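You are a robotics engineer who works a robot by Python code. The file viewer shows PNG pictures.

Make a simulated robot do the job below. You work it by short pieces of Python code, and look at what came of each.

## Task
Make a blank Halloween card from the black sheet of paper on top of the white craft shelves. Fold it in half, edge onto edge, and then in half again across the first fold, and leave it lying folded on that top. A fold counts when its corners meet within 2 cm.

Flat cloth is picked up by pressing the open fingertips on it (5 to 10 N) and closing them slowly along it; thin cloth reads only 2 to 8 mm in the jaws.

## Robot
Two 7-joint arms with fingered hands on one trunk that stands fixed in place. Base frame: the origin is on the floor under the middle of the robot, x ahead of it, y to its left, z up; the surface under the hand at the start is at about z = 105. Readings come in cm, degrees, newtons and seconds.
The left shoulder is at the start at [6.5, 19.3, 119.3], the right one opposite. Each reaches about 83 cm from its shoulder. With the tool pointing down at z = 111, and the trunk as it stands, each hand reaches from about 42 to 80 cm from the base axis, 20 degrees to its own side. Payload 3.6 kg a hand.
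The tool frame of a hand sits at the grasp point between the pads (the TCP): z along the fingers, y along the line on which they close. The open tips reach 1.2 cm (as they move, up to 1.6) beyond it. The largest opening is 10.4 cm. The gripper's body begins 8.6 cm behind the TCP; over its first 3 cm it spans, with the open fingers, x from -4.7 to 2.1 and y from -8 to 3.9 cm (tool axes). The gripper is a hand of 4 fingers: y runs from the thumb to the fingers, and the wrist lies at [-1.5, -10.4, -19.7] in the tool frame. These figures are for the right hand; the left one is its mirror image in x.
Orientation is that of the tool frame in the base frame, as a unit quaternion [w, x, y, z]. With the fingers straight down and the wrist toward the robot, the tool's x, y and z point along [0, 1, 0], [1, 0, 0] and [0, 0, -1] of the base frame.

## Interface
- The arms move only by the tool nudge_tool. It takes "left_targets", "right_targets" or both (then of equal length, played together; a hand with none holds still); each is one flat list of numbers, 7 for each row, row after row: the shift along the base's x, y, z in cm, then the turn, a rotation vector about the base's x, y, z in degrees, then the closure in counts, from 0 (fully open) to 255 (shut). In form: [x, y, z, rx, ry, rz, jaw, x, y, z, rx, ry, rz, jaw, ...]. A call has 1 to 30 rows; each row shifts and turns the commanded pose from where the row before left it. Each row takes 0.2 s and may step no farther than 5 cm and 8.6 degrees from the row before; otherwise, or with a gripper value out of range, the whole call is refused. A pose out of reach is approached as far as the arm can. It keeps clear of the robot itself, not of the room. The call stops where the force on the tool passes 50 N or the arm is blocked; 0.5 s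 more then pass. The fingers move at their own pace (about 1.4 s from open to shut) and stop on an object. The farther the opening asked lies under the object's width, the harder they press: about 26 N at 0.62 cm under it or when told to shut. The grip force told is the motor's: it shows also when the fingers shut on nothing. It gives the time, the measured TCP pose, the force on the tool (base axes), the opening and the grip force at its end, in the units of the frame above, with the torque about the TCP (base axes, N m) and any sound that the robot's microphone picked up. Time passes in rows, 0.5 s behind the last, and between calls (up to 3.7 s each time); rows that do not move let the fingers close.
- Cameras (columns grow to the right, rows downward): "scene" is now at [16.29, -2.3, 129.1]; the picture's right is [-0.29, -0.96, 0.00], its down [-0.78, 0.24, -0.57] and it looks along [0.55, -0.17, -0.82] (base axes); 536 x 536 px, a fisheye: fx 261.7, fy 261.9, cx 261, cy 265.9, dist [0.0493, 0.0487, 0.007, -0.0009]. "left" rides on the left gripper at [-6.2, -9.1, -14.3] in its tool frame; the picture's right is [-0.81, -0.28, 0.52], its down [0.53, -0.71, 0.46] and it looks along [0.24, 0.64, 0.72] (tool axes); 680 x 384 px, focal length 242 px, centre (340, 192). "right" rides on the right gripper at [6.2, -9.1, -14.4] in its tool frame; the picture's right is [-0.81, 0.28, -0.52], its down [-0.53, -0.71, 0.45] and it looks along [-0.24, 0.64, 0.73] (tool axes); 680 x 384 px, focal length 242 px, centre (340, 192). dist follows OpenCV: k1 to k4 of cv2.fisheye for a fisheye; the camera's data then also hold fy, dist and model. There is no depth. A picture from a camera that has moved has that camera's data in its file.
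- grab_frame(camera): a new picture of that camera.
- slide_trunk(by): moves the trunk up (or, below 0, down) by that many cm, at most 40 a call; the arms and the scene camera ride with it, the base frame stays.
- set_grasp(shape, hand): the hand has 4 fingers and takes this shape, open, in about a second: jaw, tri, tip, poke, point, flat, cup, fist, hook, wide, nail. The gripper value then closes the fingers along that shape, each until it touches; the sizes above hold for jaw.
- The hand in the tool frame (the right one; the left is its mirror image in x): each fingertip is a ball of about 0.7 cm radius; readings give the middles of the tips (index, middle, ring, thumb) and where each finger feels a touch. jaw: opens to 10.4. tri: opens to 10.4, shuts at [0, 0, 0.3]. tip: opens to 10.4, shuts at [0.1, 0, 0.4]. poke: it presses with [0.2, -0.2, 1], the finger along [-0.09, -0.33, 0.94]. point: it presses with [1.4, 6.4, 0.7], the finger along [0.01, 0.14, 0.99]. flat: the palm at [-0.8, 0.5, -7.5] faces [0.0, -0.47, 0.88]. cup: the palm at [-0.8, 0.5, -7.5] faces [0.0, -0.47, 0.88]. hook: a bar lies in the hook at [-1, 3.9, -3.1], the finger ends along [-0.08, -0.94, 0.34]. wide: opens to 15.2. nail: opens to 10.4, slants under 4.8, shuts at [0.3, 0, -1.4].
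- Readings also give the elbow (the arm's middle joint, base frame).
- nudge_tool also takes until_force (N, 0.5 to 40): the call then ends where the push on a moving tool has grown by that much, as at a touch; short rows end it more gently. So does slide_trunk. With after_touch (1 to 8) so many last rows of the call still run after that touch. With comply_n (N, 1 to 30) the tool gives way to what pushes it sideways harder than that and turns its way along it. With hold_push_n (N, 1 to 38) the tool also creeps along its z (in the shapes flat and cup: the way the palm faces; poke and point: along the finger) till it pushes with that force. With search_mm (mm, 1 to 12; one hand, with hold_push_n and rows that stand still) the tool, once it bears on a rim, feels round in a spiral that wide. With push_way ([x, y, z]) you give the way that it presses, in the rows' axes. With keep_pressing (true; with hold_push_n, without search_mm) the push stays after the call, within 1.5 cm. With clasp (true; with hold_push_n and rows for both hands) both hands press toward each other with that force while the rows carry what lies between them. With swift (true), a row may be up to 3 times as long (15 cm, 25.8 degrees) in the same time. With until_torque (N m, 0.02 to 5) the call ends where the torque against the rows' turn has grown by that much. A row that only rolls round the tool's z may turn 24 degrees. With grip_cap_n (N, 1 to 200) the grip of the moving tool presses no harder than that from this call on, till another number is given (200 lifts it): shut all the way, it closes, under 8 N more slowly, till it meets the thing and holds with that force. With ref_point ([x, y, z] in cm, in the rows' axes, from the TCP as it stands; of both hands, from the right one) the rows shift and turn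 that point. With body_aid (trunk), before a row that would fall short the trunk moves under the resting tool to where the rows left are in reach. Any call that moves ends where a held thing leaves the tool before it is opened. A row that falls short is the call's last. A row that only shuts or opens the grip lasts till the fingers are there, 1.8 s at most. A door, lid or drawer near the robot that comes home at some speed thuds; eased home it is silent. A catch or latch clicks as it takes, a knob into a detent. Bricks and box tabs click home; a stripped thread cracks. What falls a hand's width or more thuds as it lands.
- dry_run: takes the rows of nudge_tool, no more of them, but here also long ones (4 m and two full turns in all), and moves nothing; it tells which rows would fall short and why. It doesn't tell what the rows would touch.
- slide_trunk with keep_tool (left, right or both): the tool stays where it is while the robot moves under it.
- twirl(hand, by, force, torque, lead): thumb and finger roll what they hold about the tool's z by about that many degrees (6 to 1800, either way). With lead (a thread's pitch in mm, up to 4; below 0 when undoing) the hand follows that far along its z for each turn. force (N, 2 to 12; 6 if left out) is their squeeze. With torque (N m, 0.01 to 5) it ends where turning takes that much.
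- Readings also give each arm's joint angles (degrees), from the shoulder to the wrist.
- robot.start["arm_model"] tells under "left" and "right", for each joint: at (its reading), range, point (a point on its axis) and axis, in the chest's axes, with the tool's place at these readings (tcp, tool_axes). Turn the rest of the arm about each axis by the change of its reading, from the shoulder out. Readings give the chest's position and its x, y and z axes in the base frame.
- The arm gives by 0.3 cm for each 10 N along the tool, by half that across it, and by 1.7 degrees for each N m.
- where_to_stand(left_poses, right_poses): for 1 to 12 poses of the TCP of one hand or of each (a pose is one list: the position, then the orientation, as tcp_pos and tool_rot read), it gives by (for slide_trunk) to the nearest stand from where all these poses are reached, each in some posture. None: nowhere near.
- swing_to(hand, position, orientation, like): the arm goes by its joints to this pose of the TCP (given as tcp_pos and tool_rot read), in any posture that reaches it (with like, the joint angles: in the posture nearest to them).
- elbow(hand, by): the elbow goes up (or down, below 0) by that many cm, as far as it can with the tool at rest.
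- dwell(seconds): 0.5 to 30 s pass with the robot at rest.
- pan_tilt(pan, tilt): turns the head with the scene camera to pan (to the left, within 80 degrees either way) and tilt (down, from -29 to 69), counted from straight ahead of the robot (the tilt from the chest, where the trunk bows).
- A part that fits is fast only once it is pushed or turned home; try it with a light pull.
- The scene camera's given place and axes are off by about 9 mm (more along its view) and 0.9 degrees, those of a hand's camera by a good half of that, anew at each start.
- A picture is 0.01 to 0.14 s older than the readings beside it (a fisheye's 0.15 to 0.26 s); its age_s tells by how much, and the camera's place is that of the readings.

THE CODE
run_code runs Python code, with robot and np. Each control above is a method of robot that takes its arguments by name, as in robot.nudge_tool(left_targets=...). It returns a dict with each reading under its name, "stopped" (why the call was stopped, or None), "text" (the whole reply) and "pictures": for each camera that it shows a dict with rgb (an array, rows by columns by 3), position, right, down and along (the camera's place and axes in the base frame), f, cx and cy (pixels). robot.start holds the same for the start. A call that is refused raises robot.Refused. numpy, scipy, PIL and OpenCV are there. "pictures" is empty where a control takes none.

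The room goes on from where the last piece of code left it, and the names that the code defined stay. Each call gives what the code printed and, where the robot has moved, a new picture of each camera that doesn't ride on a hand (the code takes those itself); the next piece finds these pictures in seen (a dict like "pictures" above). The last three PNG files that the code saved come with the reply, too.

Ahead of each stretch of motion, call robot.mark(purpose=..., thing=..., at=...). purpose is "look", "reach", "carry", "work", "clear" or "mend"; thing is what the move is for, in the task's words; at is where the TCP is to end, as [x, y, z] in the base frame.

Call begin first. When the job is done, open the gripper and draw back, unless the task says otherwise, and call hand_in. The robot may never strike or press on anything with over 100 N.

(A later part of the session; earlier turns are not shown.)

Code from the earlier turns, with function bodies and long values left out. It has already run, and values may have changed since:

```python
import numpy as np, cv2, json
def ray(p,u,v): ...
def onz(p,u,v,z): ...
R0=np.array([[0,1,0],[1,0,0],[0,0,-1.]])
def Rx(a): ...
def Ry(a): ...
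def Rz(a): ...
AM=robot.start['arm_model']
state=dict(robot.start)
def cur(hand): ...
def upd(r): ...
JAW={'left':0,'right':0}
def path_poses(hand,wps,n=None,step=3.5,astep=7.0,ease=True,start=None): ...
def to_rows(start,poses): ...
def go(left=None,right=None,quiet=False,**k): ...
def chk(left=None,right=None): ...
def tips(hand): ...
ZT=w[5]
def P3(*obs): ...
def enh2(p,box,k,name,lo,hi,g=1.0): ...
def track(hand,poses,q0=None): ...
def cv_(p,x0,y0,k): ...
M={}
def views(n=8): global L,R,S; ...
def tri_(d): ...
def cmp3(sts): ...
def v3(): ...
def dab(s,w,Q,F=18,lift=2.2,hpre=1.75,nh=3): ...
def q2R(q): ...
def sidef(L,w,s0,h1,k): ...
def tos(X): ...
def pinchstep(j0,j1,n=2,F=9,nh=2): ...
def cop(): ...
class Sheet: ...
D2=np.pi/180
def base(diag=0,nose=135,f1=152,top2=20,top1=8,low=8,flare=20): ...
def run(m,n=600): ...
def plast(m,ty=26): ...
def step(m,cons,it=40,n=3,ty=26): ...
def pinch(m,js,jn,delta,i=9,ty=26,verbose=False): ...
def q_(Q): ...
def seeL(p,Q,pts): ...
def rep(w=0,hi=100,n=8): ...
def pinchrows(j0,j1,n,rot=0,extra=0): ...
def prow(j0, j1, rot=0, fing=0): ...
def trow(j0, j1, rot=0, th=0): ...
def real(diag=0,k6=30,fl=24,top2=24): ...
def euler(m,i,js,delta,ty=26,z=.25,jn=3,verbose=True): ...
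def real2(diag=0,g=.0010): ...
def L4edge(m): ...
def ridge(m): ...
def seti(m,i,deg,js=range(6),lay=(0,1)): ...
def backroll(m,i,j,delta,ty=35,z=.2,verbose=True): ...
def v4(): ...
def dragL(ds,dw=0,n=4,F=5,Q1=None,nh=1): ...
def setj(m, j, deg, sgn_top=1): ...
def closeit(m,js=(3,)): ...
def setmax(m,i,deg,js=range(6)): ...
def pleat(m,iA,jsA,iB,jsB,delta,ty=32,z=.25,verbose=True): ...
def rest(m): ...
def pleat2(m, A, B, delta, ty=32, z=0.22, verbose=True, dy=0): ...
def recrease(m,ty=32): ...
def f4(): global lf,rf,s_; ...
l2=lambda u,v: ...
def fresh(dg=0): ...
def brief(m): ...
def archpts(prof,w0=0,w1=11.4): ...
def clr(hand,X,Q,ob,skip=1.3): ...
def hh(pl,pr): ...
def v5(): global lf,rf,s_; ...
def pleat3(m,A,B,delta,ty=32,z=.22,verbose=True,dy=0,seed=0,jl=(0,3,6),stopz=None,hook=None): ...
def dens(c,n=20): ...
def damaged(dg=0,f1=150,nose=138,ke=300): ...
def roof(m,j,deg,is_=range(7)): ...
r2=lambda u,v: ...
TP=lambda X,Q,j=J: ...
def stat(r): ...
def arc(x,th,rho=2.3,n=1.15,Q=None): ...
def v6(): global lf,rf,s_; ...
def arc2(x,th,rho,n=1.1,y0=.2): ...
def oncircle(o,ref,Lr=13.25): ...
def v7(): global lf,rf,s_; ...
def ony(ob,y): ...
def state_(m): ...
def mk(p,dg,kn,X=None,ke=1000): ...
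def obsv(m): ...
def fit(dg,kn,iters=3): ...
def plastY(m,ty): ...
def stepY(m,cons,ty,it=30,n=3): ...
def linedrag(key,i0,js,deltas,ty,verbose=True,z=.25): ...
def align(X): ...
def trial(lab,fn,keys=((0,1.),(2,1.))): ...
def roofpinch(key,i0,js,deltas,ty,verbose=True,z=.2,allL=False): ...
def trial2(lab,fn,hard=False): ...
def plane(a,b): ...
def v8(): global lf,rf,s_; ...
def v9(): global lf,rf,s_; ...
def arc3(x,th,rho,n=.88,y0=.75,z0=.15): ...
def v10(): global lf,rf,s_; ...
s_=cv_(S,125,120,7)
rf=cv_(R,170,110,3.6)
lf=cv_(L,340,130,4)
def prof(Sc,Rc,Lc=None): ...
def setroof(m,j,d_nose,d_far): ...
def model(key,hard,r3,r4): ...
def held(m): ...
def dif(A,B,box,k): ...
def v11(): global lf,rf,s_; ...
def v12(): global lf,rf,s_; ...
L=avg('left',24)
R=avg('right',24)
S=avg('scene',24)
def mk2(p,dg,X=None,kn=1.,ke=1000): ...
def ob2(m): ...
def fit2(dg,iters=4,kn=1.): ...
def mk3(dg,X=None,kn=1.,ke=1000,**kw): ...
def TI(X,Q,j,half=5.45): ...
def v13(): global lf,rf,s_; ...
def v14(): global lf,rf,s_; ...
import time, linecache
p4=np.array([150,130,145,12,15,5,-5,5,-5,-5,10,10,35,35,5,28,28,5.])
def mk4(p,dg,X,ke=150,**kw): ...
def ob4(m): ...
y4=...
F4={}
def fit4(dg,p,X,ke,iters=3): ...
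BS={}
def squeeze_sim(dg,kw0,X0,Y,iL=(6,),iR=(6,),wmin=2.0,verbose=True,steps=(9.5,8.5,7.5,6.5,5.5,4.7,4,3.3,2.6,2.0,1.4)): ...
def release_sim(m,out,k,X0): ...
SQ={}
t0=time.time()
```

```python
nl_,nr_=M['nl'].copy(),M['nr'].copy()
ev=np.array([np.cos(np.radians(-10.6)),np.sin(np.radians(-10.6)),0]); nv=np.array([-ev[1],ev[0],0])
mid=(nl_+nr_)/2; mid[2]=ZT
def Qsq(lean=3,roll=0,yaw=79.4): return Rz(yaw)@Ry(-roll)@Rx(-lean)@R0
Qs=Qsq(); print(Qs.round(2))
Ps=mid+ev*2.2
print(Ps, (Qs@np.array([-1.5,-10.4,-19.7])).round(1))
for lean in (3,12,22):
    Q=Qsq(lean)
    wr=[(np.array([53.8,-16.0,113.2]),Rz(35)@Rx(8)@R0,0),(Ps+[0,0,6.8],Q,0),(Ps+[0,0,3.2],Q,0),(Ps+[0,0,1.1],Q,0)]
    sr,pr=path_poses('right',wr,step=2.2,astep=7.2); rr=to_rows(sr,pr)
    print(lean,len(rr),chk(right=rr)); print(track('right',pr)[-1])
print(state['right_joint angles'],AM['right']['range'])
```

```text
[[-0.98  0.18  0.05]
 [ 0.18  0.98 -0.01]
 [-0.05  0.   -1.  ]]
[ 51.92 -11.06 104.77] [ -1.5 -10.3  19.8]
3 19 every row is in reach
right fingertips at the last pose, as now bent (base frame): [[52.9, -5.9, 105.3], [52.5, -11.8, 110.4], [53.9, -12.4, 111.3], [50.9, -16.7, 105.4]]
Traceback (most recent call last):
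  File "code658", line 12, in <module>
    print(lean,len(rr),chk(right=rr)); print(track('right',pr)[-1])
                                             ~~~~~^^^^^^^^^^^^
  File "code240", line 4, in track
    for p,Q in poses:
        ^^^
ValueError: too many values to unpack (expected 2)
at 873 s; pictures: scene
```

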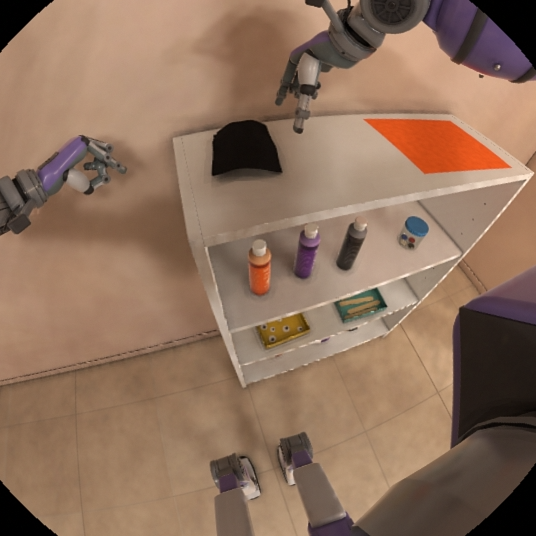

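```python
Q=Qsq(3)
wr=[(np.array([53.6,-15.6,112.9]),Rz(37)@Rx(7)@R0,0),(Ps+[0,0,6.0],Q,0),(Ps+[0,0,3.7],Q,0)]
sr,pr=path_poses('right',wr,step=2.2,astep=7.2); rr=to_rows(sr,pr)
tk=track('right',[x[:2] for x in pr]); print(tk[len(tk)//2],tk[-1])
lowest=[min((x[0]+x[1]@np.array(f))[2] for f in ([.6,5.9,.3],[-1.1,5.9,.4],[-2.8,6,0],[0,-6,.2]))-ZT-.7 for x in pr]; print(np.round(lowest,1))
t=chk(right=rr); print(len(rr),t[:30])
if t.startswith('every row'):
    robot.mark(purpose='reach',thing='black paper: both sides, next to the second fold',at=[float(x) for x in wr[-1][0]])
    r=upd(robot.set_grasp(shape='jaw',hand='right')); JAW['right']=0
    r=go(right=rr,quiet=True,grip_cap_n=8); stat(r); print(state['right_fingertips'],tips('right').round(2).tolist(),state['right_joint angles'])
def v15():
    global s_,lf,rf
    views(10); enh2(S,(185,105,315,205),8,'s.png',6,120,.65); enh2(R,(160,70,540,384),3,'r.png',3,130,.6); enh2(L,(380,70,600,200),6,'l.png',2,80,.6)
    s_=cv_(S,185,105,8); rf=cv_(R,160,70,3); lf=cv_(L,380,70,6)
v15()
```

```text
(array([-33., 127.,  73.,  98., 114., -57.,   0.]), 0.0) (array([-44., 132.,  80.,  95., 123., -61., -38.]), 0.0)
[6.7 6.8 6.9 6.9 7.  7.  6.9 6.9 6.9 6.8 6.6 6.3 6.  5.5 5.  4.  2.7]
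17 every row is in reach
right fi
877.8 None L [ 60.93  10.06 104.75] [0.2, -0.3, -0.5] R [[52.31, -5.7, 107.89], [50.87, -17.04, 108.09]] [0.2, -0.4, -0.1]
[[0.6, 5.44, 0.39], [-1.09, 5.94, 0.4], [-2.82, 5.93, -0.02], [-0.05, -5.97, 0.22]] [[52.31, -5.7, 107.89], [54.06, -5.52, 107.97], [55.73, -5.84, 108.47], [50.87, -17.04, 108.09]] [-43.2, 132.5, 79.0, 94.7, 123.7, -61.0, -39.1]
at 879 s; pictures: scene, s.png, r.png, l.png
```

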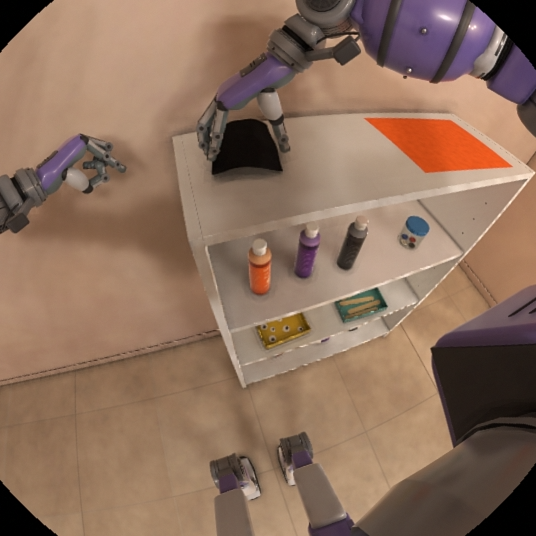

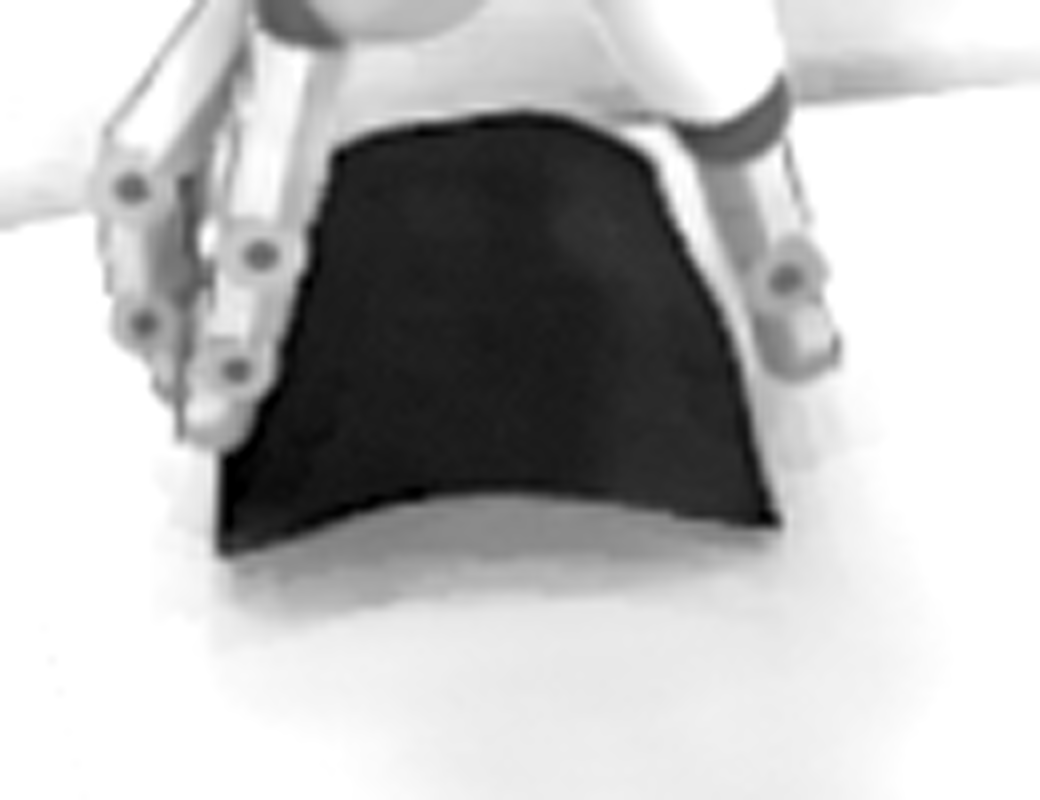

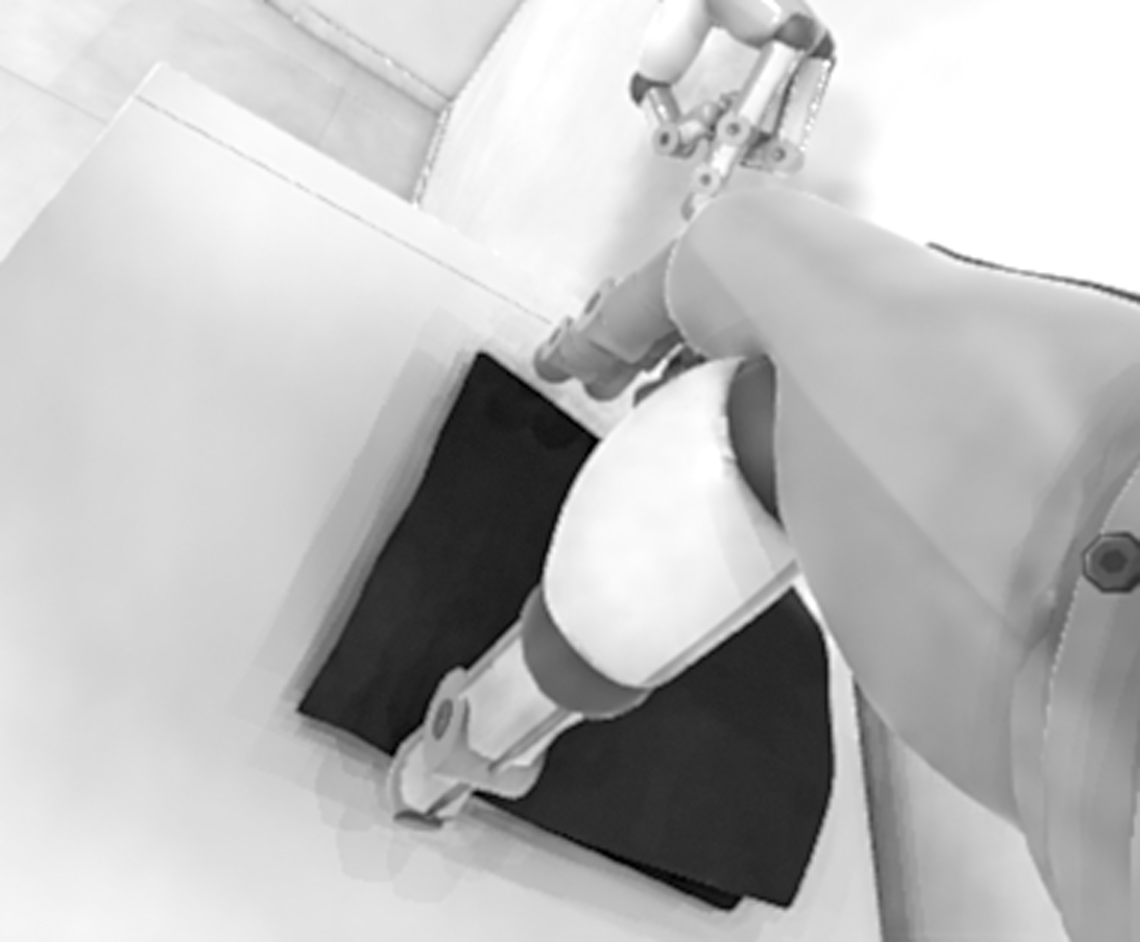

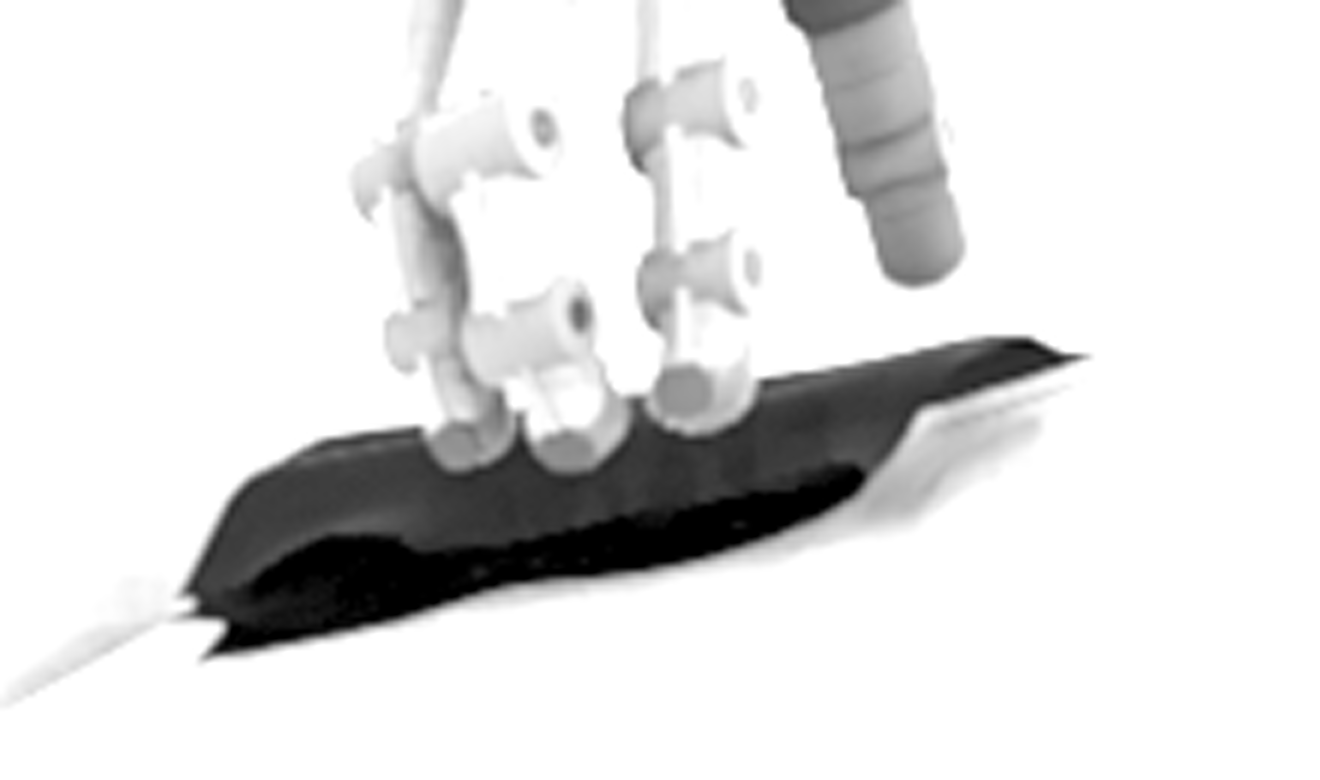

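```python
def meet(o1,d1,o2,d2):
    d1=d1/np.linalg.norm(d1); d2=d2/np.linalg.norm(d2); t=np.linalg.lstsq(np.c_[d1,-d2],o2-o1,rcond=None)[0]; a=o1+d1*t[0]; b=o2+d2*t[1]; return (a+b)/2,np.linalg.norm(a-b)
oldL=(np.array([62.04,-18.34,ZT]),np.array([-.67,.04,1.]))
X,e=meet(*oldL,*ray(*rf(733,912))); print('rL',(X-[0,0,ZT]).round(2),e.round(2)); rL=X
tri_({'rT':(s_(652,155),rf(790,910)),'nl':(s_(220,555),rf(481,351),lf(865,475)),'nr':(s_(783,526),rf(297,710),lf(1090,357))})
print('gap',np.linalg.norm(M['rT']-rL).round(2),np.linalg.norm(M['rT']-M['nr']).round(2),np.linalg.norm(rL-M['nr']).round(2))
for Lr in (13.1,13.3,13.5):
    def onc(o):
        oo,d=ray(*o); d=d/np.linalg.norm(d); ts=np.arange(15,32,.01); return oo+d*ts[np.argmin([abs(np.linalg.norm(oo+d*t-M['nr'])-Lr) for t in ts])]
    a,b=onc(rf(790,910)),onc(rf(733,912)); print(Lr,(a-[0,0,ZT]).round(2),(b-[0,0,ZT]).round(2),np.linalg.norm(a-b).round(2))
T=tips('right'); print('n-coord tips',((T-mid)@nv).round(2),'s',((T-mid)@ev).round(2))
print('left edge',[(((X-mid)@ev).round(1),((X-mid)@nv).round(2)) for X in (M['nl'],onz(*rf(540,396),ZT+1.3),onz(*rf(595,436),ZT+1.3),onz(*rf(540,396),ZT+.5))],'ridge',[(((X-mid)@ev).round(1),((X-mid)@nv).round(2)) for X in (M['nr'],onz(*rf(385,752),ZT+.4),onz(*rf(480,797),ZT+.4),rL)])
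```

```text
rL [ 61.12 -18.31   1.38] 0.06
rT [ 62.59 -18.07 106.83] [-1.44 12.68  2.06] [0.05, 0.05]
nl [ 50.78  -5.29 105.75] [11.17  0.69  0.98] [0.11, 0.15, 0.04]
nr [ 48.85 -16.1  105.12] [12.39 11.6   0.35] [0.04, 0.07, 0.06]
gap 1.63 13.98 12.51
13.1 [ 61.54 -18.13   2.9 ] [ 61.75 -18.33   0.79] 2.13
13.3 [ 61.79 -18.12   2.68] [ 61.96 -18.32   0.58] 2.11
13.5 [ 62.03 -18.12   2.48] [ 62.17 -18.32   0.38] 2.11
n-coord tips [ 5.34  5.84  5.84 -6.07] s [1.59 3.28 4.98 2.26]
left edge [(0.0, 5.46), (2.4, 5.23), (4.7, 5.18), (2.7, 5.91)] ridge [(0.1, -5.51), (2.3, -5.49), (5.0, -5.46), (12.6, -5.43)]
at 879 s; pictures: none, as the robot has not moved
```

```python
r=robot.grab_frame(camera='right'); print(r['text'][:900])
print({k:state[k] for k in state if k.startswith('right') and k not in('right_joint angles',)})
```

```text
taken
{'right_tcp_pos': [51.89, -11.16, 108.31], 'right_tool_rot': [0.025, 0.091, 0.996, -0.002], 'right_contact_force': [0.2, -0.4, -0.1], 'right_ft_torque': [-0.01, 0.01, 0.0], 'right_finger_gap': 9.78, 'right_grip_force': 0.0, 'right_shape': 'jaw', 'right_fingertips': [[0.6, 5.44, 0.39], [-1.09, 5.94, 0.4], [-2.82, 5.93, -0.02], [-0.05, -5.97, 0.22]], 'right_elbow': [28.48, -40.13, 126.01], "right joints allow a turn about the tool's z of": [110.0, -40.0], 'right_mean force': [4.68, -1.0, 17.72], 'right_still pressing with': 4, 'right hand out of reach, approached as far as the arm can': 'row 16 (row 16: joint 6 at its end (1 is at the shoulder); short by 0.7 cm and 4.0 degrees)', 'right_touch': [None, None, None, [-0.54, -5.86, 0.95]]}
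at 881 s; pictures: none, as the robot has not moved
```

```python
p,Qc=cur('right')
robot.mark(purpose='reach',thing='black paper: both sides, next to the second fold',at=[float(x) for x in p+nv*.15-[0,0,2.4]])
r=upd(robot.set_grasp(shape='wide',hand='right')); JAW['right']=0; print(state['right_fingertips'],state['right_finger_gap'])
d=nv*.05
r=go(right=[[d[0],d[1],-.5,0,0,0,15],[d[0],d[1],-.7,0,0,0,30],[d[0],d[1],-.5,0,0,0,42]],quiet=True); stat(r); print(state['right_fingertips'],state['right_finger_gap'])
T=tips('right'); print('n',((T-mid)@nv).round(2),'s',((T-mid)@ev).round(2),'bottom',(T[:,2]-ZT-.7).round(2)); v15()
```

```text
[[0.63, 8.26, -1.39], [-1.13, 8.05, -1.2], [-2.73, 7.98, -1.37], [0.05, -8.23, -1.35]] 15.13
883.0 None L [ 60.93  10.06 104.73] [-0.1, 0.5, -0.7] R [[52.64, -4.02, 107.11], [50.6, -18.3, 107.37]] [0.1, 1.1, 0.3]
[[0.58, 6.98, -0.47], [-1.1, 7.14, -0.31], [-2.72, 7.12, -0.77], [-0.05, -7.43, -0.68]] 13.35
n [ 7.06  7.22  7.2  -7.35] s [1.61 3.29 4.89 2.23] bottom [1.64 1.56 2.1  1.9 ]
at 883 s; pictures: scene, s.png, r.png, l.png
```

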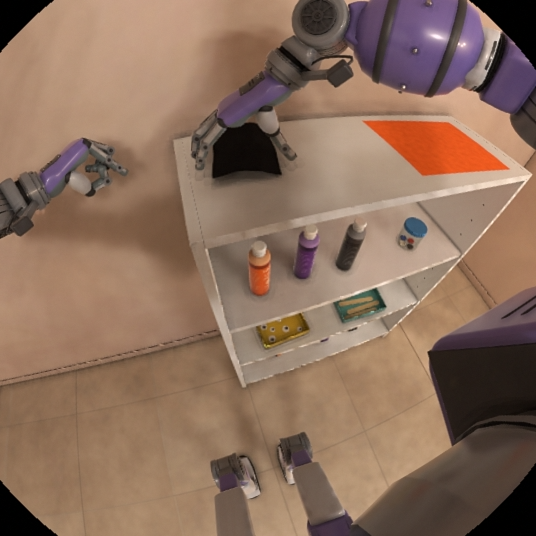

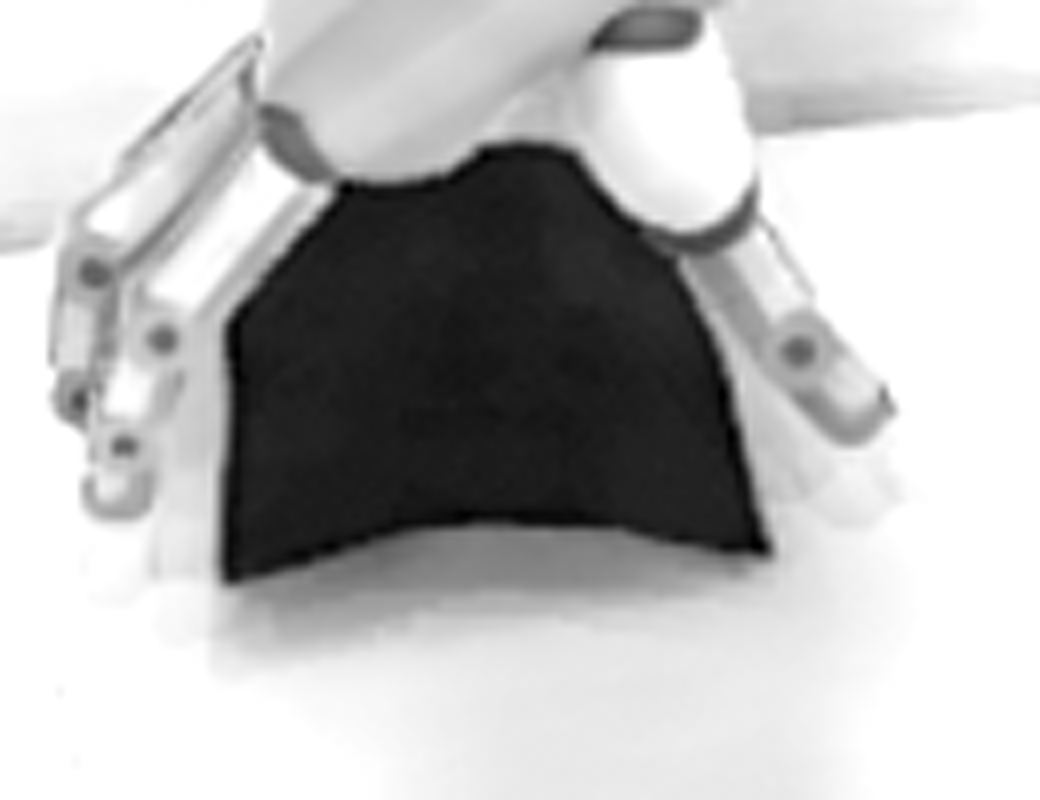

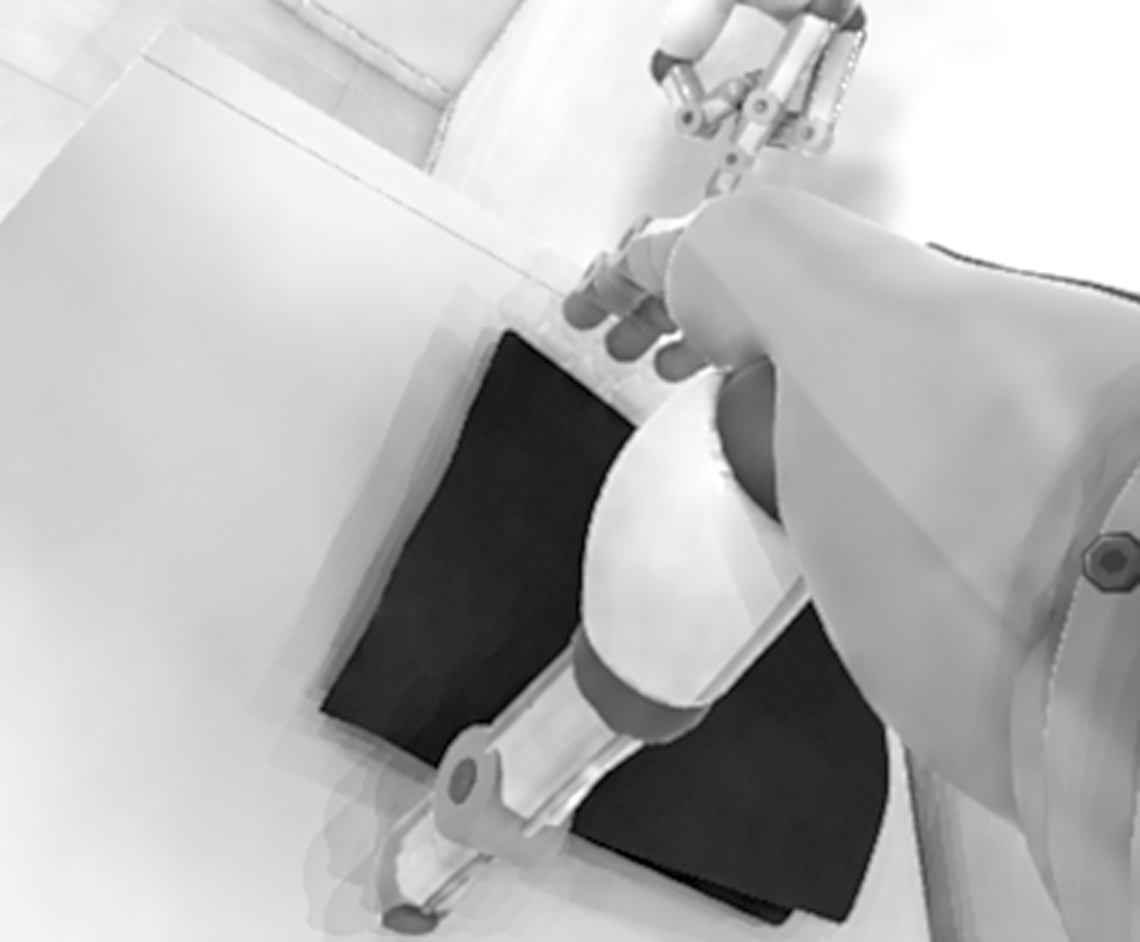

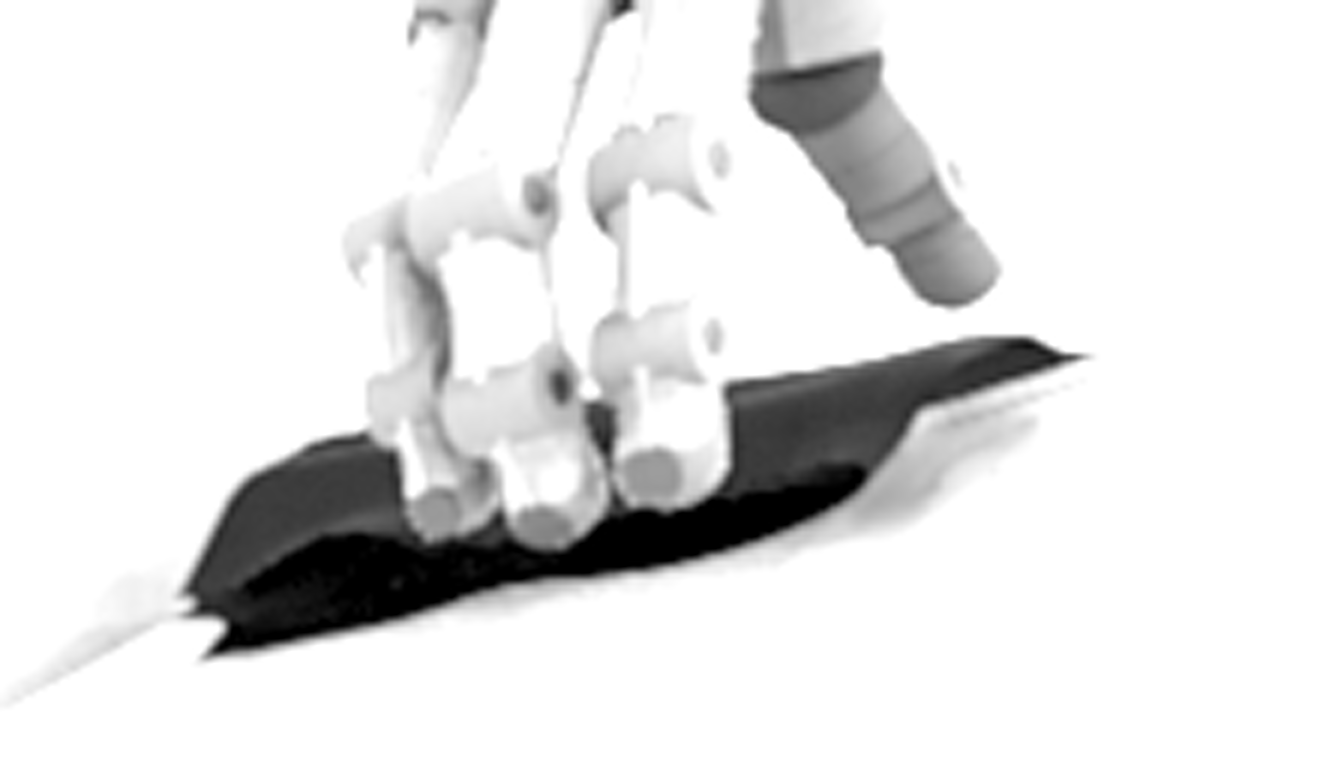

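```python
p,Qc=cur('right'); print(p)
rv=ev*.45; d=nv*.06
robot.mark(purpose='work',thing='black paper: curve the folded end so that it stays shut',at=[float(x) for x in np.r_[p[:2],ZT+1.3]])
r=go(right=[[d[0],d[1],-.55,rv[0],rv[1],0,50],[d[0],d[1],-.4,rv[0],rv[1],0,58],[0,0,-.15,0,0,0,58],[0,0,0,0,0,0,58],[0,0,0,0,0,0,58]],hold_push_n=2.5,push_way=[0,0,-1],keep_pressing=True,quiet=True)
def rep2(r):
    T=tips('right'); print(r['time'],r['stopped'],'F',state['right_contact_force'],state['right_ft_torque'],'gap',state['right_finger_gap'],state['right_grip_force'],state['right_fingertips'])
    print('n',((T-mid)@nv).round(2),'s',((T-mid)@ev).round(2),'bottom',(T[:,2]-ZT-.7).round(2),r.get('right_touch'))
rep2(r); v15()
```

```text
[ 51.95 -10.99 106.68]
884.5 None F [-1.3, -2.0, 4.7] [-0.26, 0.05, 0.0] gap 11.89 8.0 [[0.62, 6.17, 0.0], [-1.12, 6.44, -0.02], [-2.72, 6.46, -0.11], [-0.02, -6.07, -0.14]]
n [ 6.26  6.53  6.56 -5.98] s [1.64 3.38 4.97 2.31] bottom [0.3  0.42 0.6  0.34] [None, [-0.7, 6.69, 0.77], None, [0.3, -6.7, 0.53]]
at 885 s; pictures: scene, s.png, r.png, l.png
```

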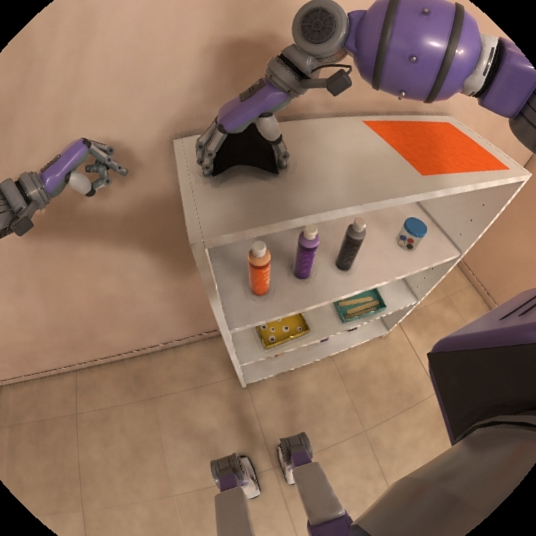

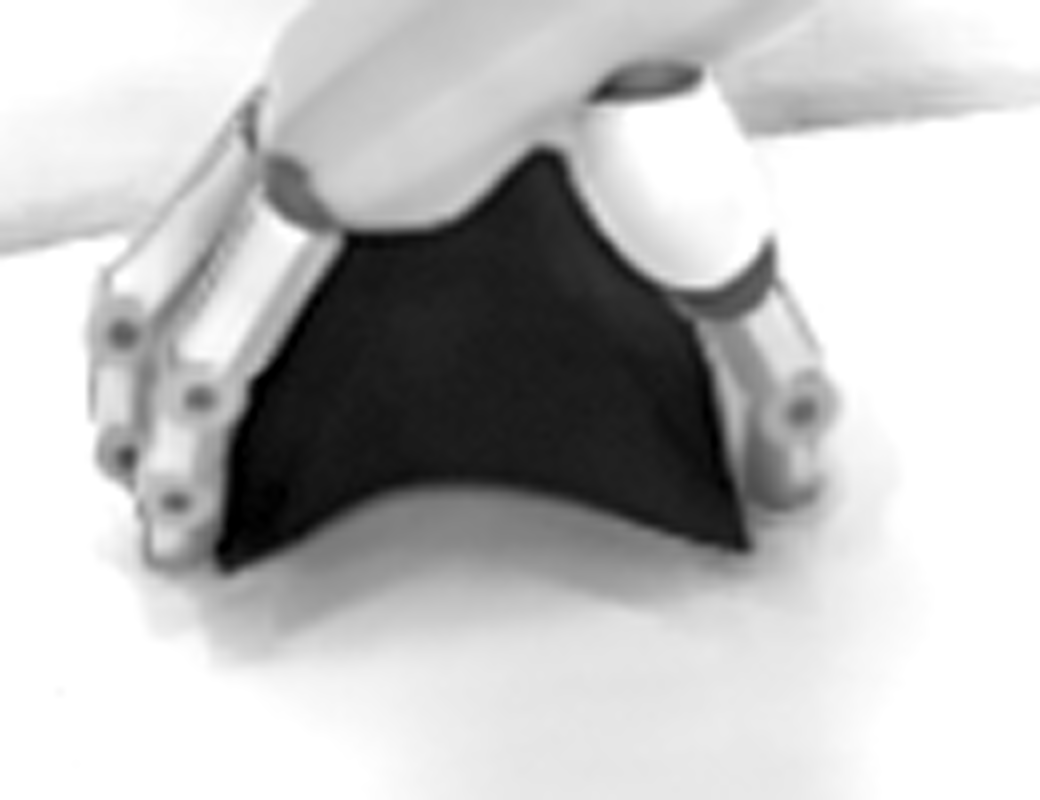

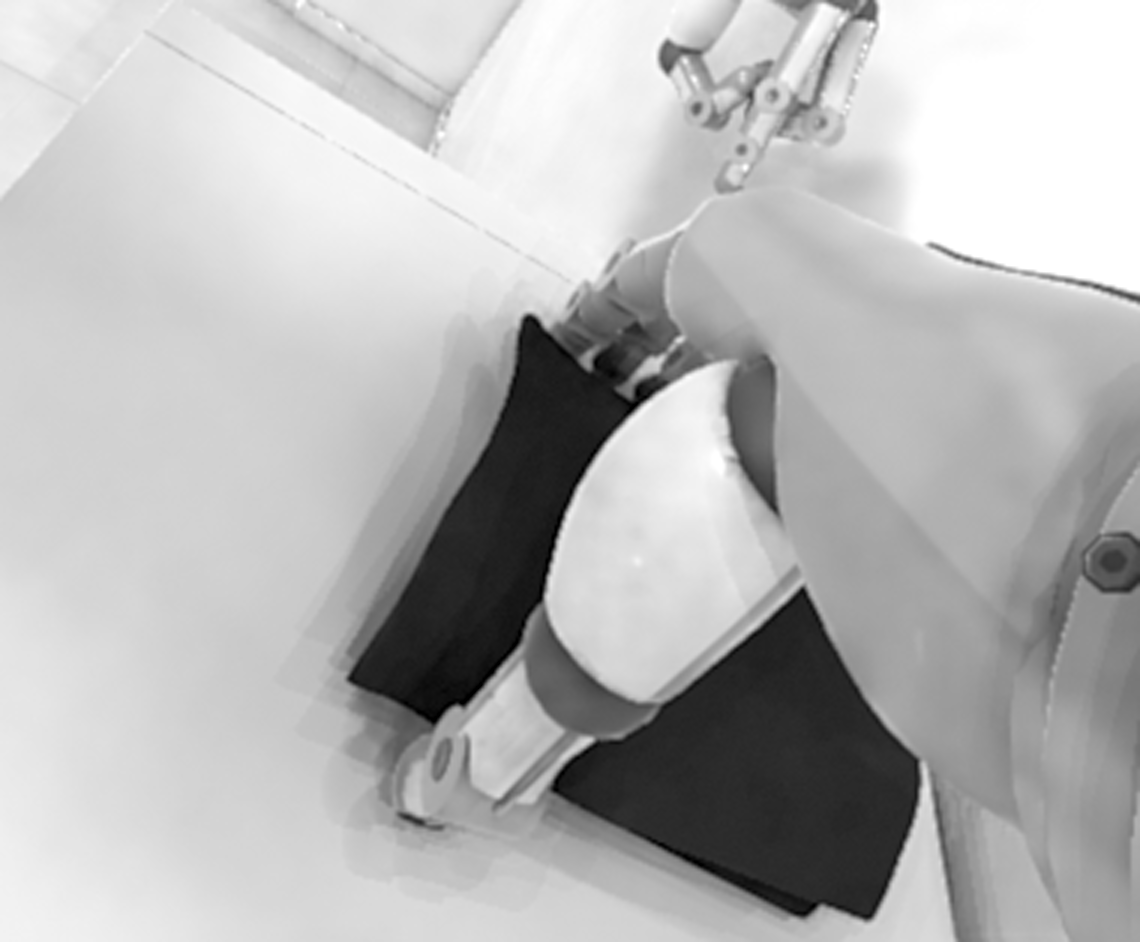

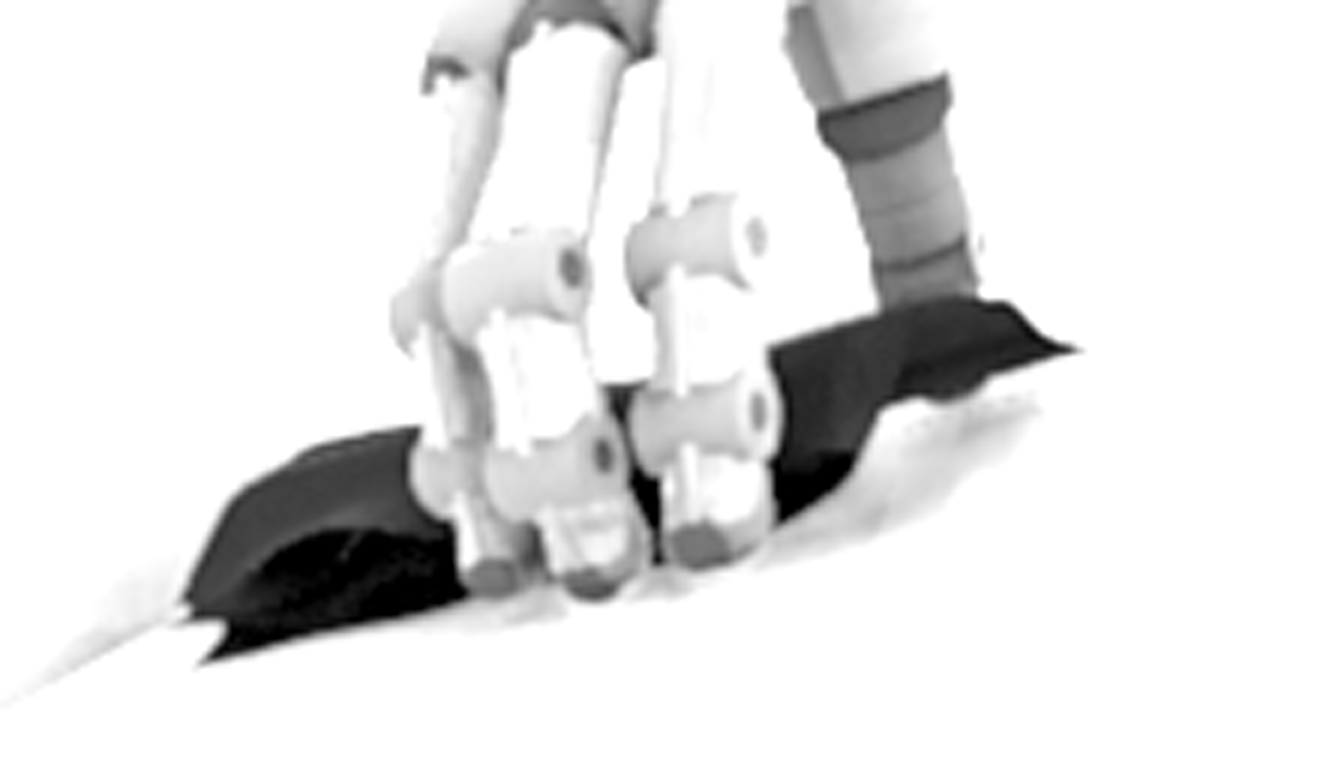

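```python
rows=[[0,0,dz,0,0,0,j] for dz,j in ((.14,68),(.13,78),(.11,88),(.08,98),(.06,108),(.05,118),(.04,128),(.02,138),(0,138))]
r=go(right=rows,hold_push_n=2.5,push_way=[0,0,-1],keep_pressing=True,quiet=True); rep2(r); v15()
```

```text
887.2 None F [-0.3, -1.4, 2.4] [-0.16, 0.08, -0.02] gap 7.85 8.3 [[0.57, 4.19, 0.51], [-1.06, 4.27, 0.39], [-2.82, 4.31, 0.04], [0.02, -3.99, 0.42]]
n [ 4.25  4.33  4.37 -3.93] s [1.66 3.28 5.02 2.23] bottom [0.31 0.52 0.96 0.35] [None, None, None, [0.4, -4.47, 1.13]]
at 887 s; pictures: scene, s.png, r.png, l.png
```

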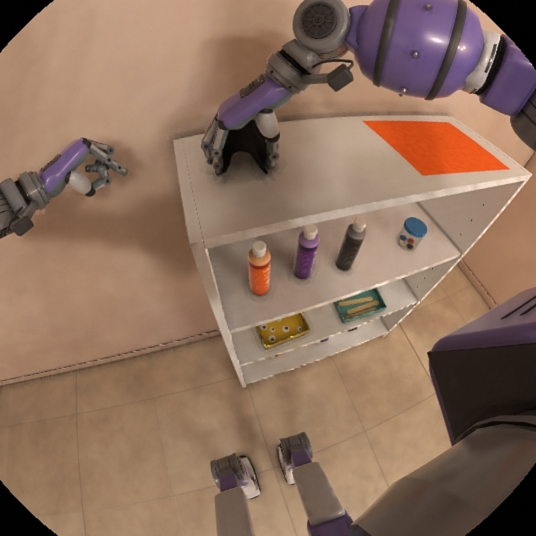

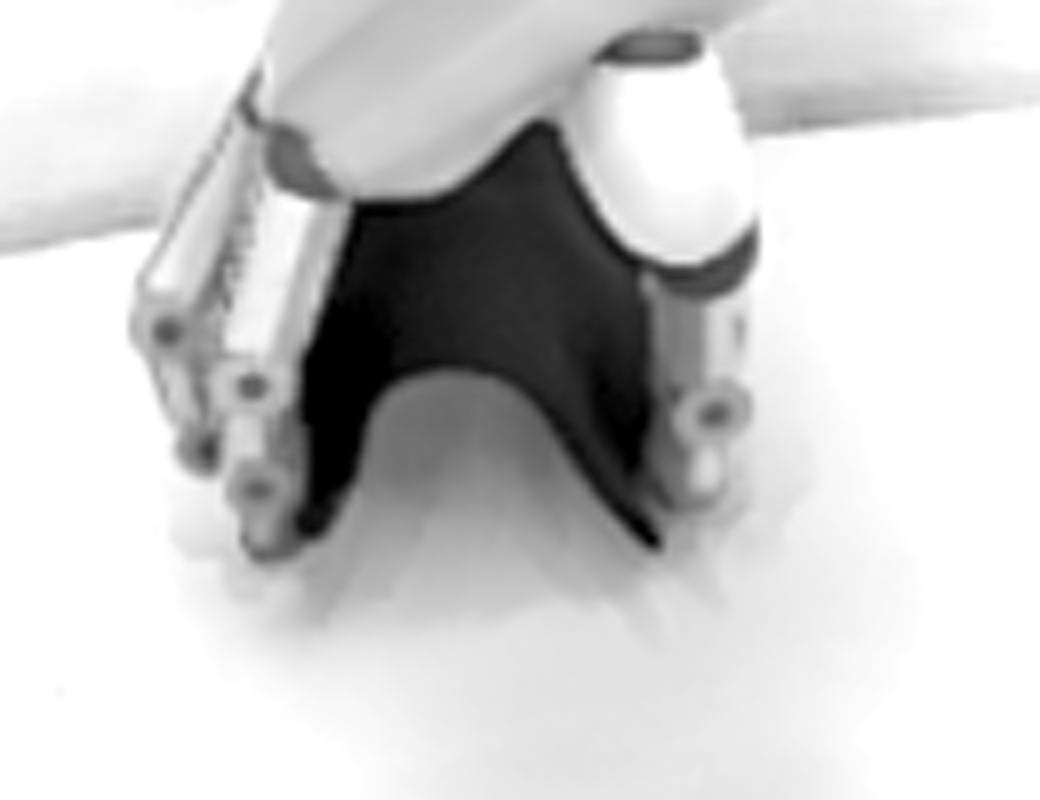

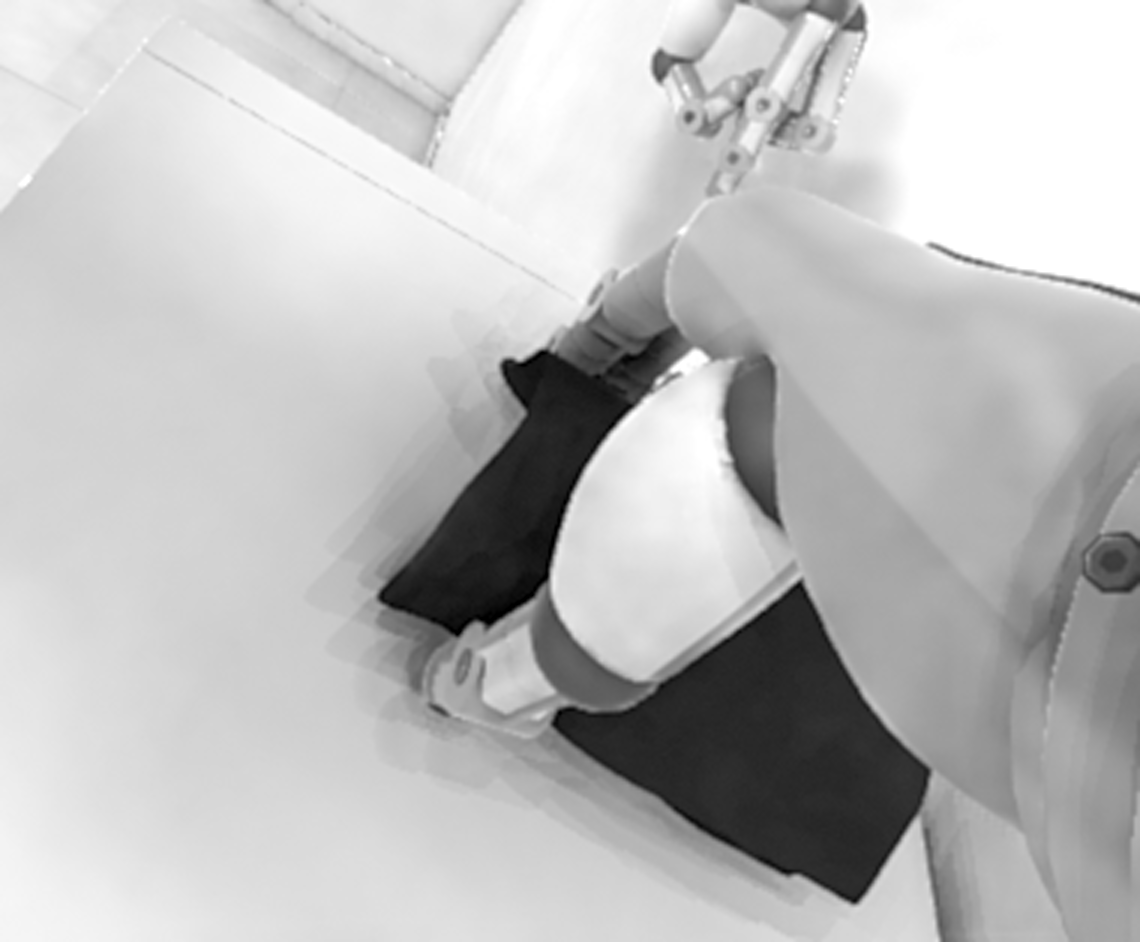

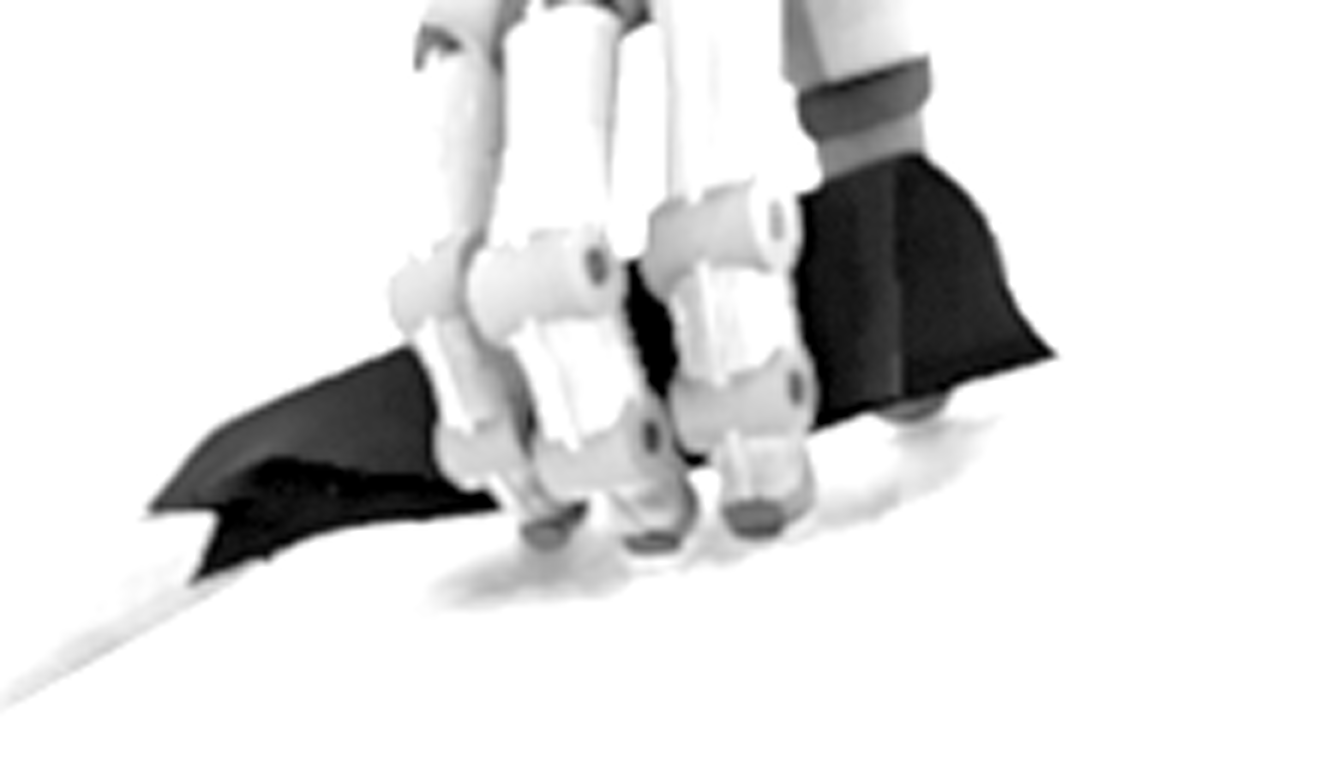

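```python
def nprof(Sc,Rc):
    out=[]
    for q in Sc:
        best=min(((sum(P3(s_(*q),rf(*u))[1]),tuple(u)) for u in dens(Rc,15))); X,e=P3(s_(*q),rf(*best[1])); out.append(X); print(q,np.round(best[1]),'s %.2f n %.2f h %.2f'%((X-mid)@ev,(X-mid)@nv,X[2]-ZT),e)
    return np.array(out)
tri_({'nr':(s_(660,548),rf(380,600),lf(1055,355)),'nl':(s_(300,538),rf(502,365))})
for k in('nr','nl'): X=M[k]; print(k,'s %.2f n %.2f h %.2f'%((X-mid)@ev,(X-mid)@nv,X[2]-ZT))
_=nprof([(410,375),(450,368),(500,375),(545,410),(590,475),(660,548)],[(380,600),(430,535),(480,470),(527,412),(548,353)])
# section in the plane of the nose, from the scene picture alone
def onplane(o,p0,n): oo,d=ray(*o); return oo+d*((p0-oo)@n)/(d@n)
s0=np.mean([(M[k]-mid)@ev for k in('nr','nl')])
pp=np.array([onplane(s_(*q),mid+ev*(s0+.2),ev) for q in [(305,540),(325,530),(345,495),(360,450),(372,410),(390,385),(410,375),(450,368),(500,375),(525,388),(545,410),(590,475),(625,515),(660,548)]])
print(np.c_[(pp-mid)@nv,pp[:,2]-ZT].round(2).tolist()); print(np.cumsum(np.linalg.norm(np.diff(pp,axis=0),axis=1)).round(1))
```

```text
nr [ 49.15 -13.77 105.61] [12.25  9.26  0.84] [0.04, 0.03, 0.02]
nl [ 50.62  -6.98 106.36] [11.22  2.39  1.59] [0.05, 0.05]
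nr s -0.03 n -3.17 h 0.84
nl s 0.17 n 3.77 h 1.59
(410, 375) [547. 357.] s -0.19 n 1.44 h 5.21 [0.01, 0.01]
(450, 368) [538. 381.] s -0.19 n 0.71 h 5.27 [0.0, 0.0]
(500, 375) [521. 420.] s -0.14 n -0.19 h 5.01 [0.0, 0.0]
(545, 410) [486. 462.] s -0.20 n -0.99 h 4.24 [0.01, 0.01]
(590, 475) [440. 522.] s -0.08 n -1.81 h 2.66 [0.02, 0.02]
(660, 548) [380. 600.] s -0.03 n -3.17 h 0.83 [0.04, 0.04]
[[3.71, 1.51], [3.31, 1.69], [2.85, 2.45], [2.48, 3.42], [2.18, 4.27], [1.81, 4.76], [1.43, 4.94], [0.69, 5.01], [-0.22, 4.78], [-0.67, 4.46], [-1.03, 3.95], [-1.86, 2.43], [-2.54, 1.44], [-3.24, 0.59]]
[ 0.4  1.3  2.4  3.3  3.9  4.3  5.1  6.   6.5  7.2  8.9 10.1 11.2]
at 887 s; pictures: none, as the robot has not moved
```

```python
rows=[[0,0,dz,0,0,0,j] for dz,j in ((.03,148),(.03,158),(.02,168),(0,177),(0,177))]
r=go(right=rows,hold_push_n=2,push_way=[0,0,-1],keep_pressing=True,quiet=True); rep2(r); v15()
```

```text
889.9 None F [0.3, 0.7, 2.3] [-0.1, -0.01, 0.0] gap 4.84 3.8 [[0.62, 3.02, 0.36], [-1.18, 2.96, 0.39], [-2.81, 3.1, 0.02], [0.06, -3.3, 0.27]]
n [ 3.18  3.12  3.26 -3.14] s [1.66 3.45 5.06 2.22] bottom [0.37 0.43 0.88 0.4 ] [None, None, None, [0.39, -3.66, 1.21]]
at 890 s; pictures: scene, s.png, r.png, l.png
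```

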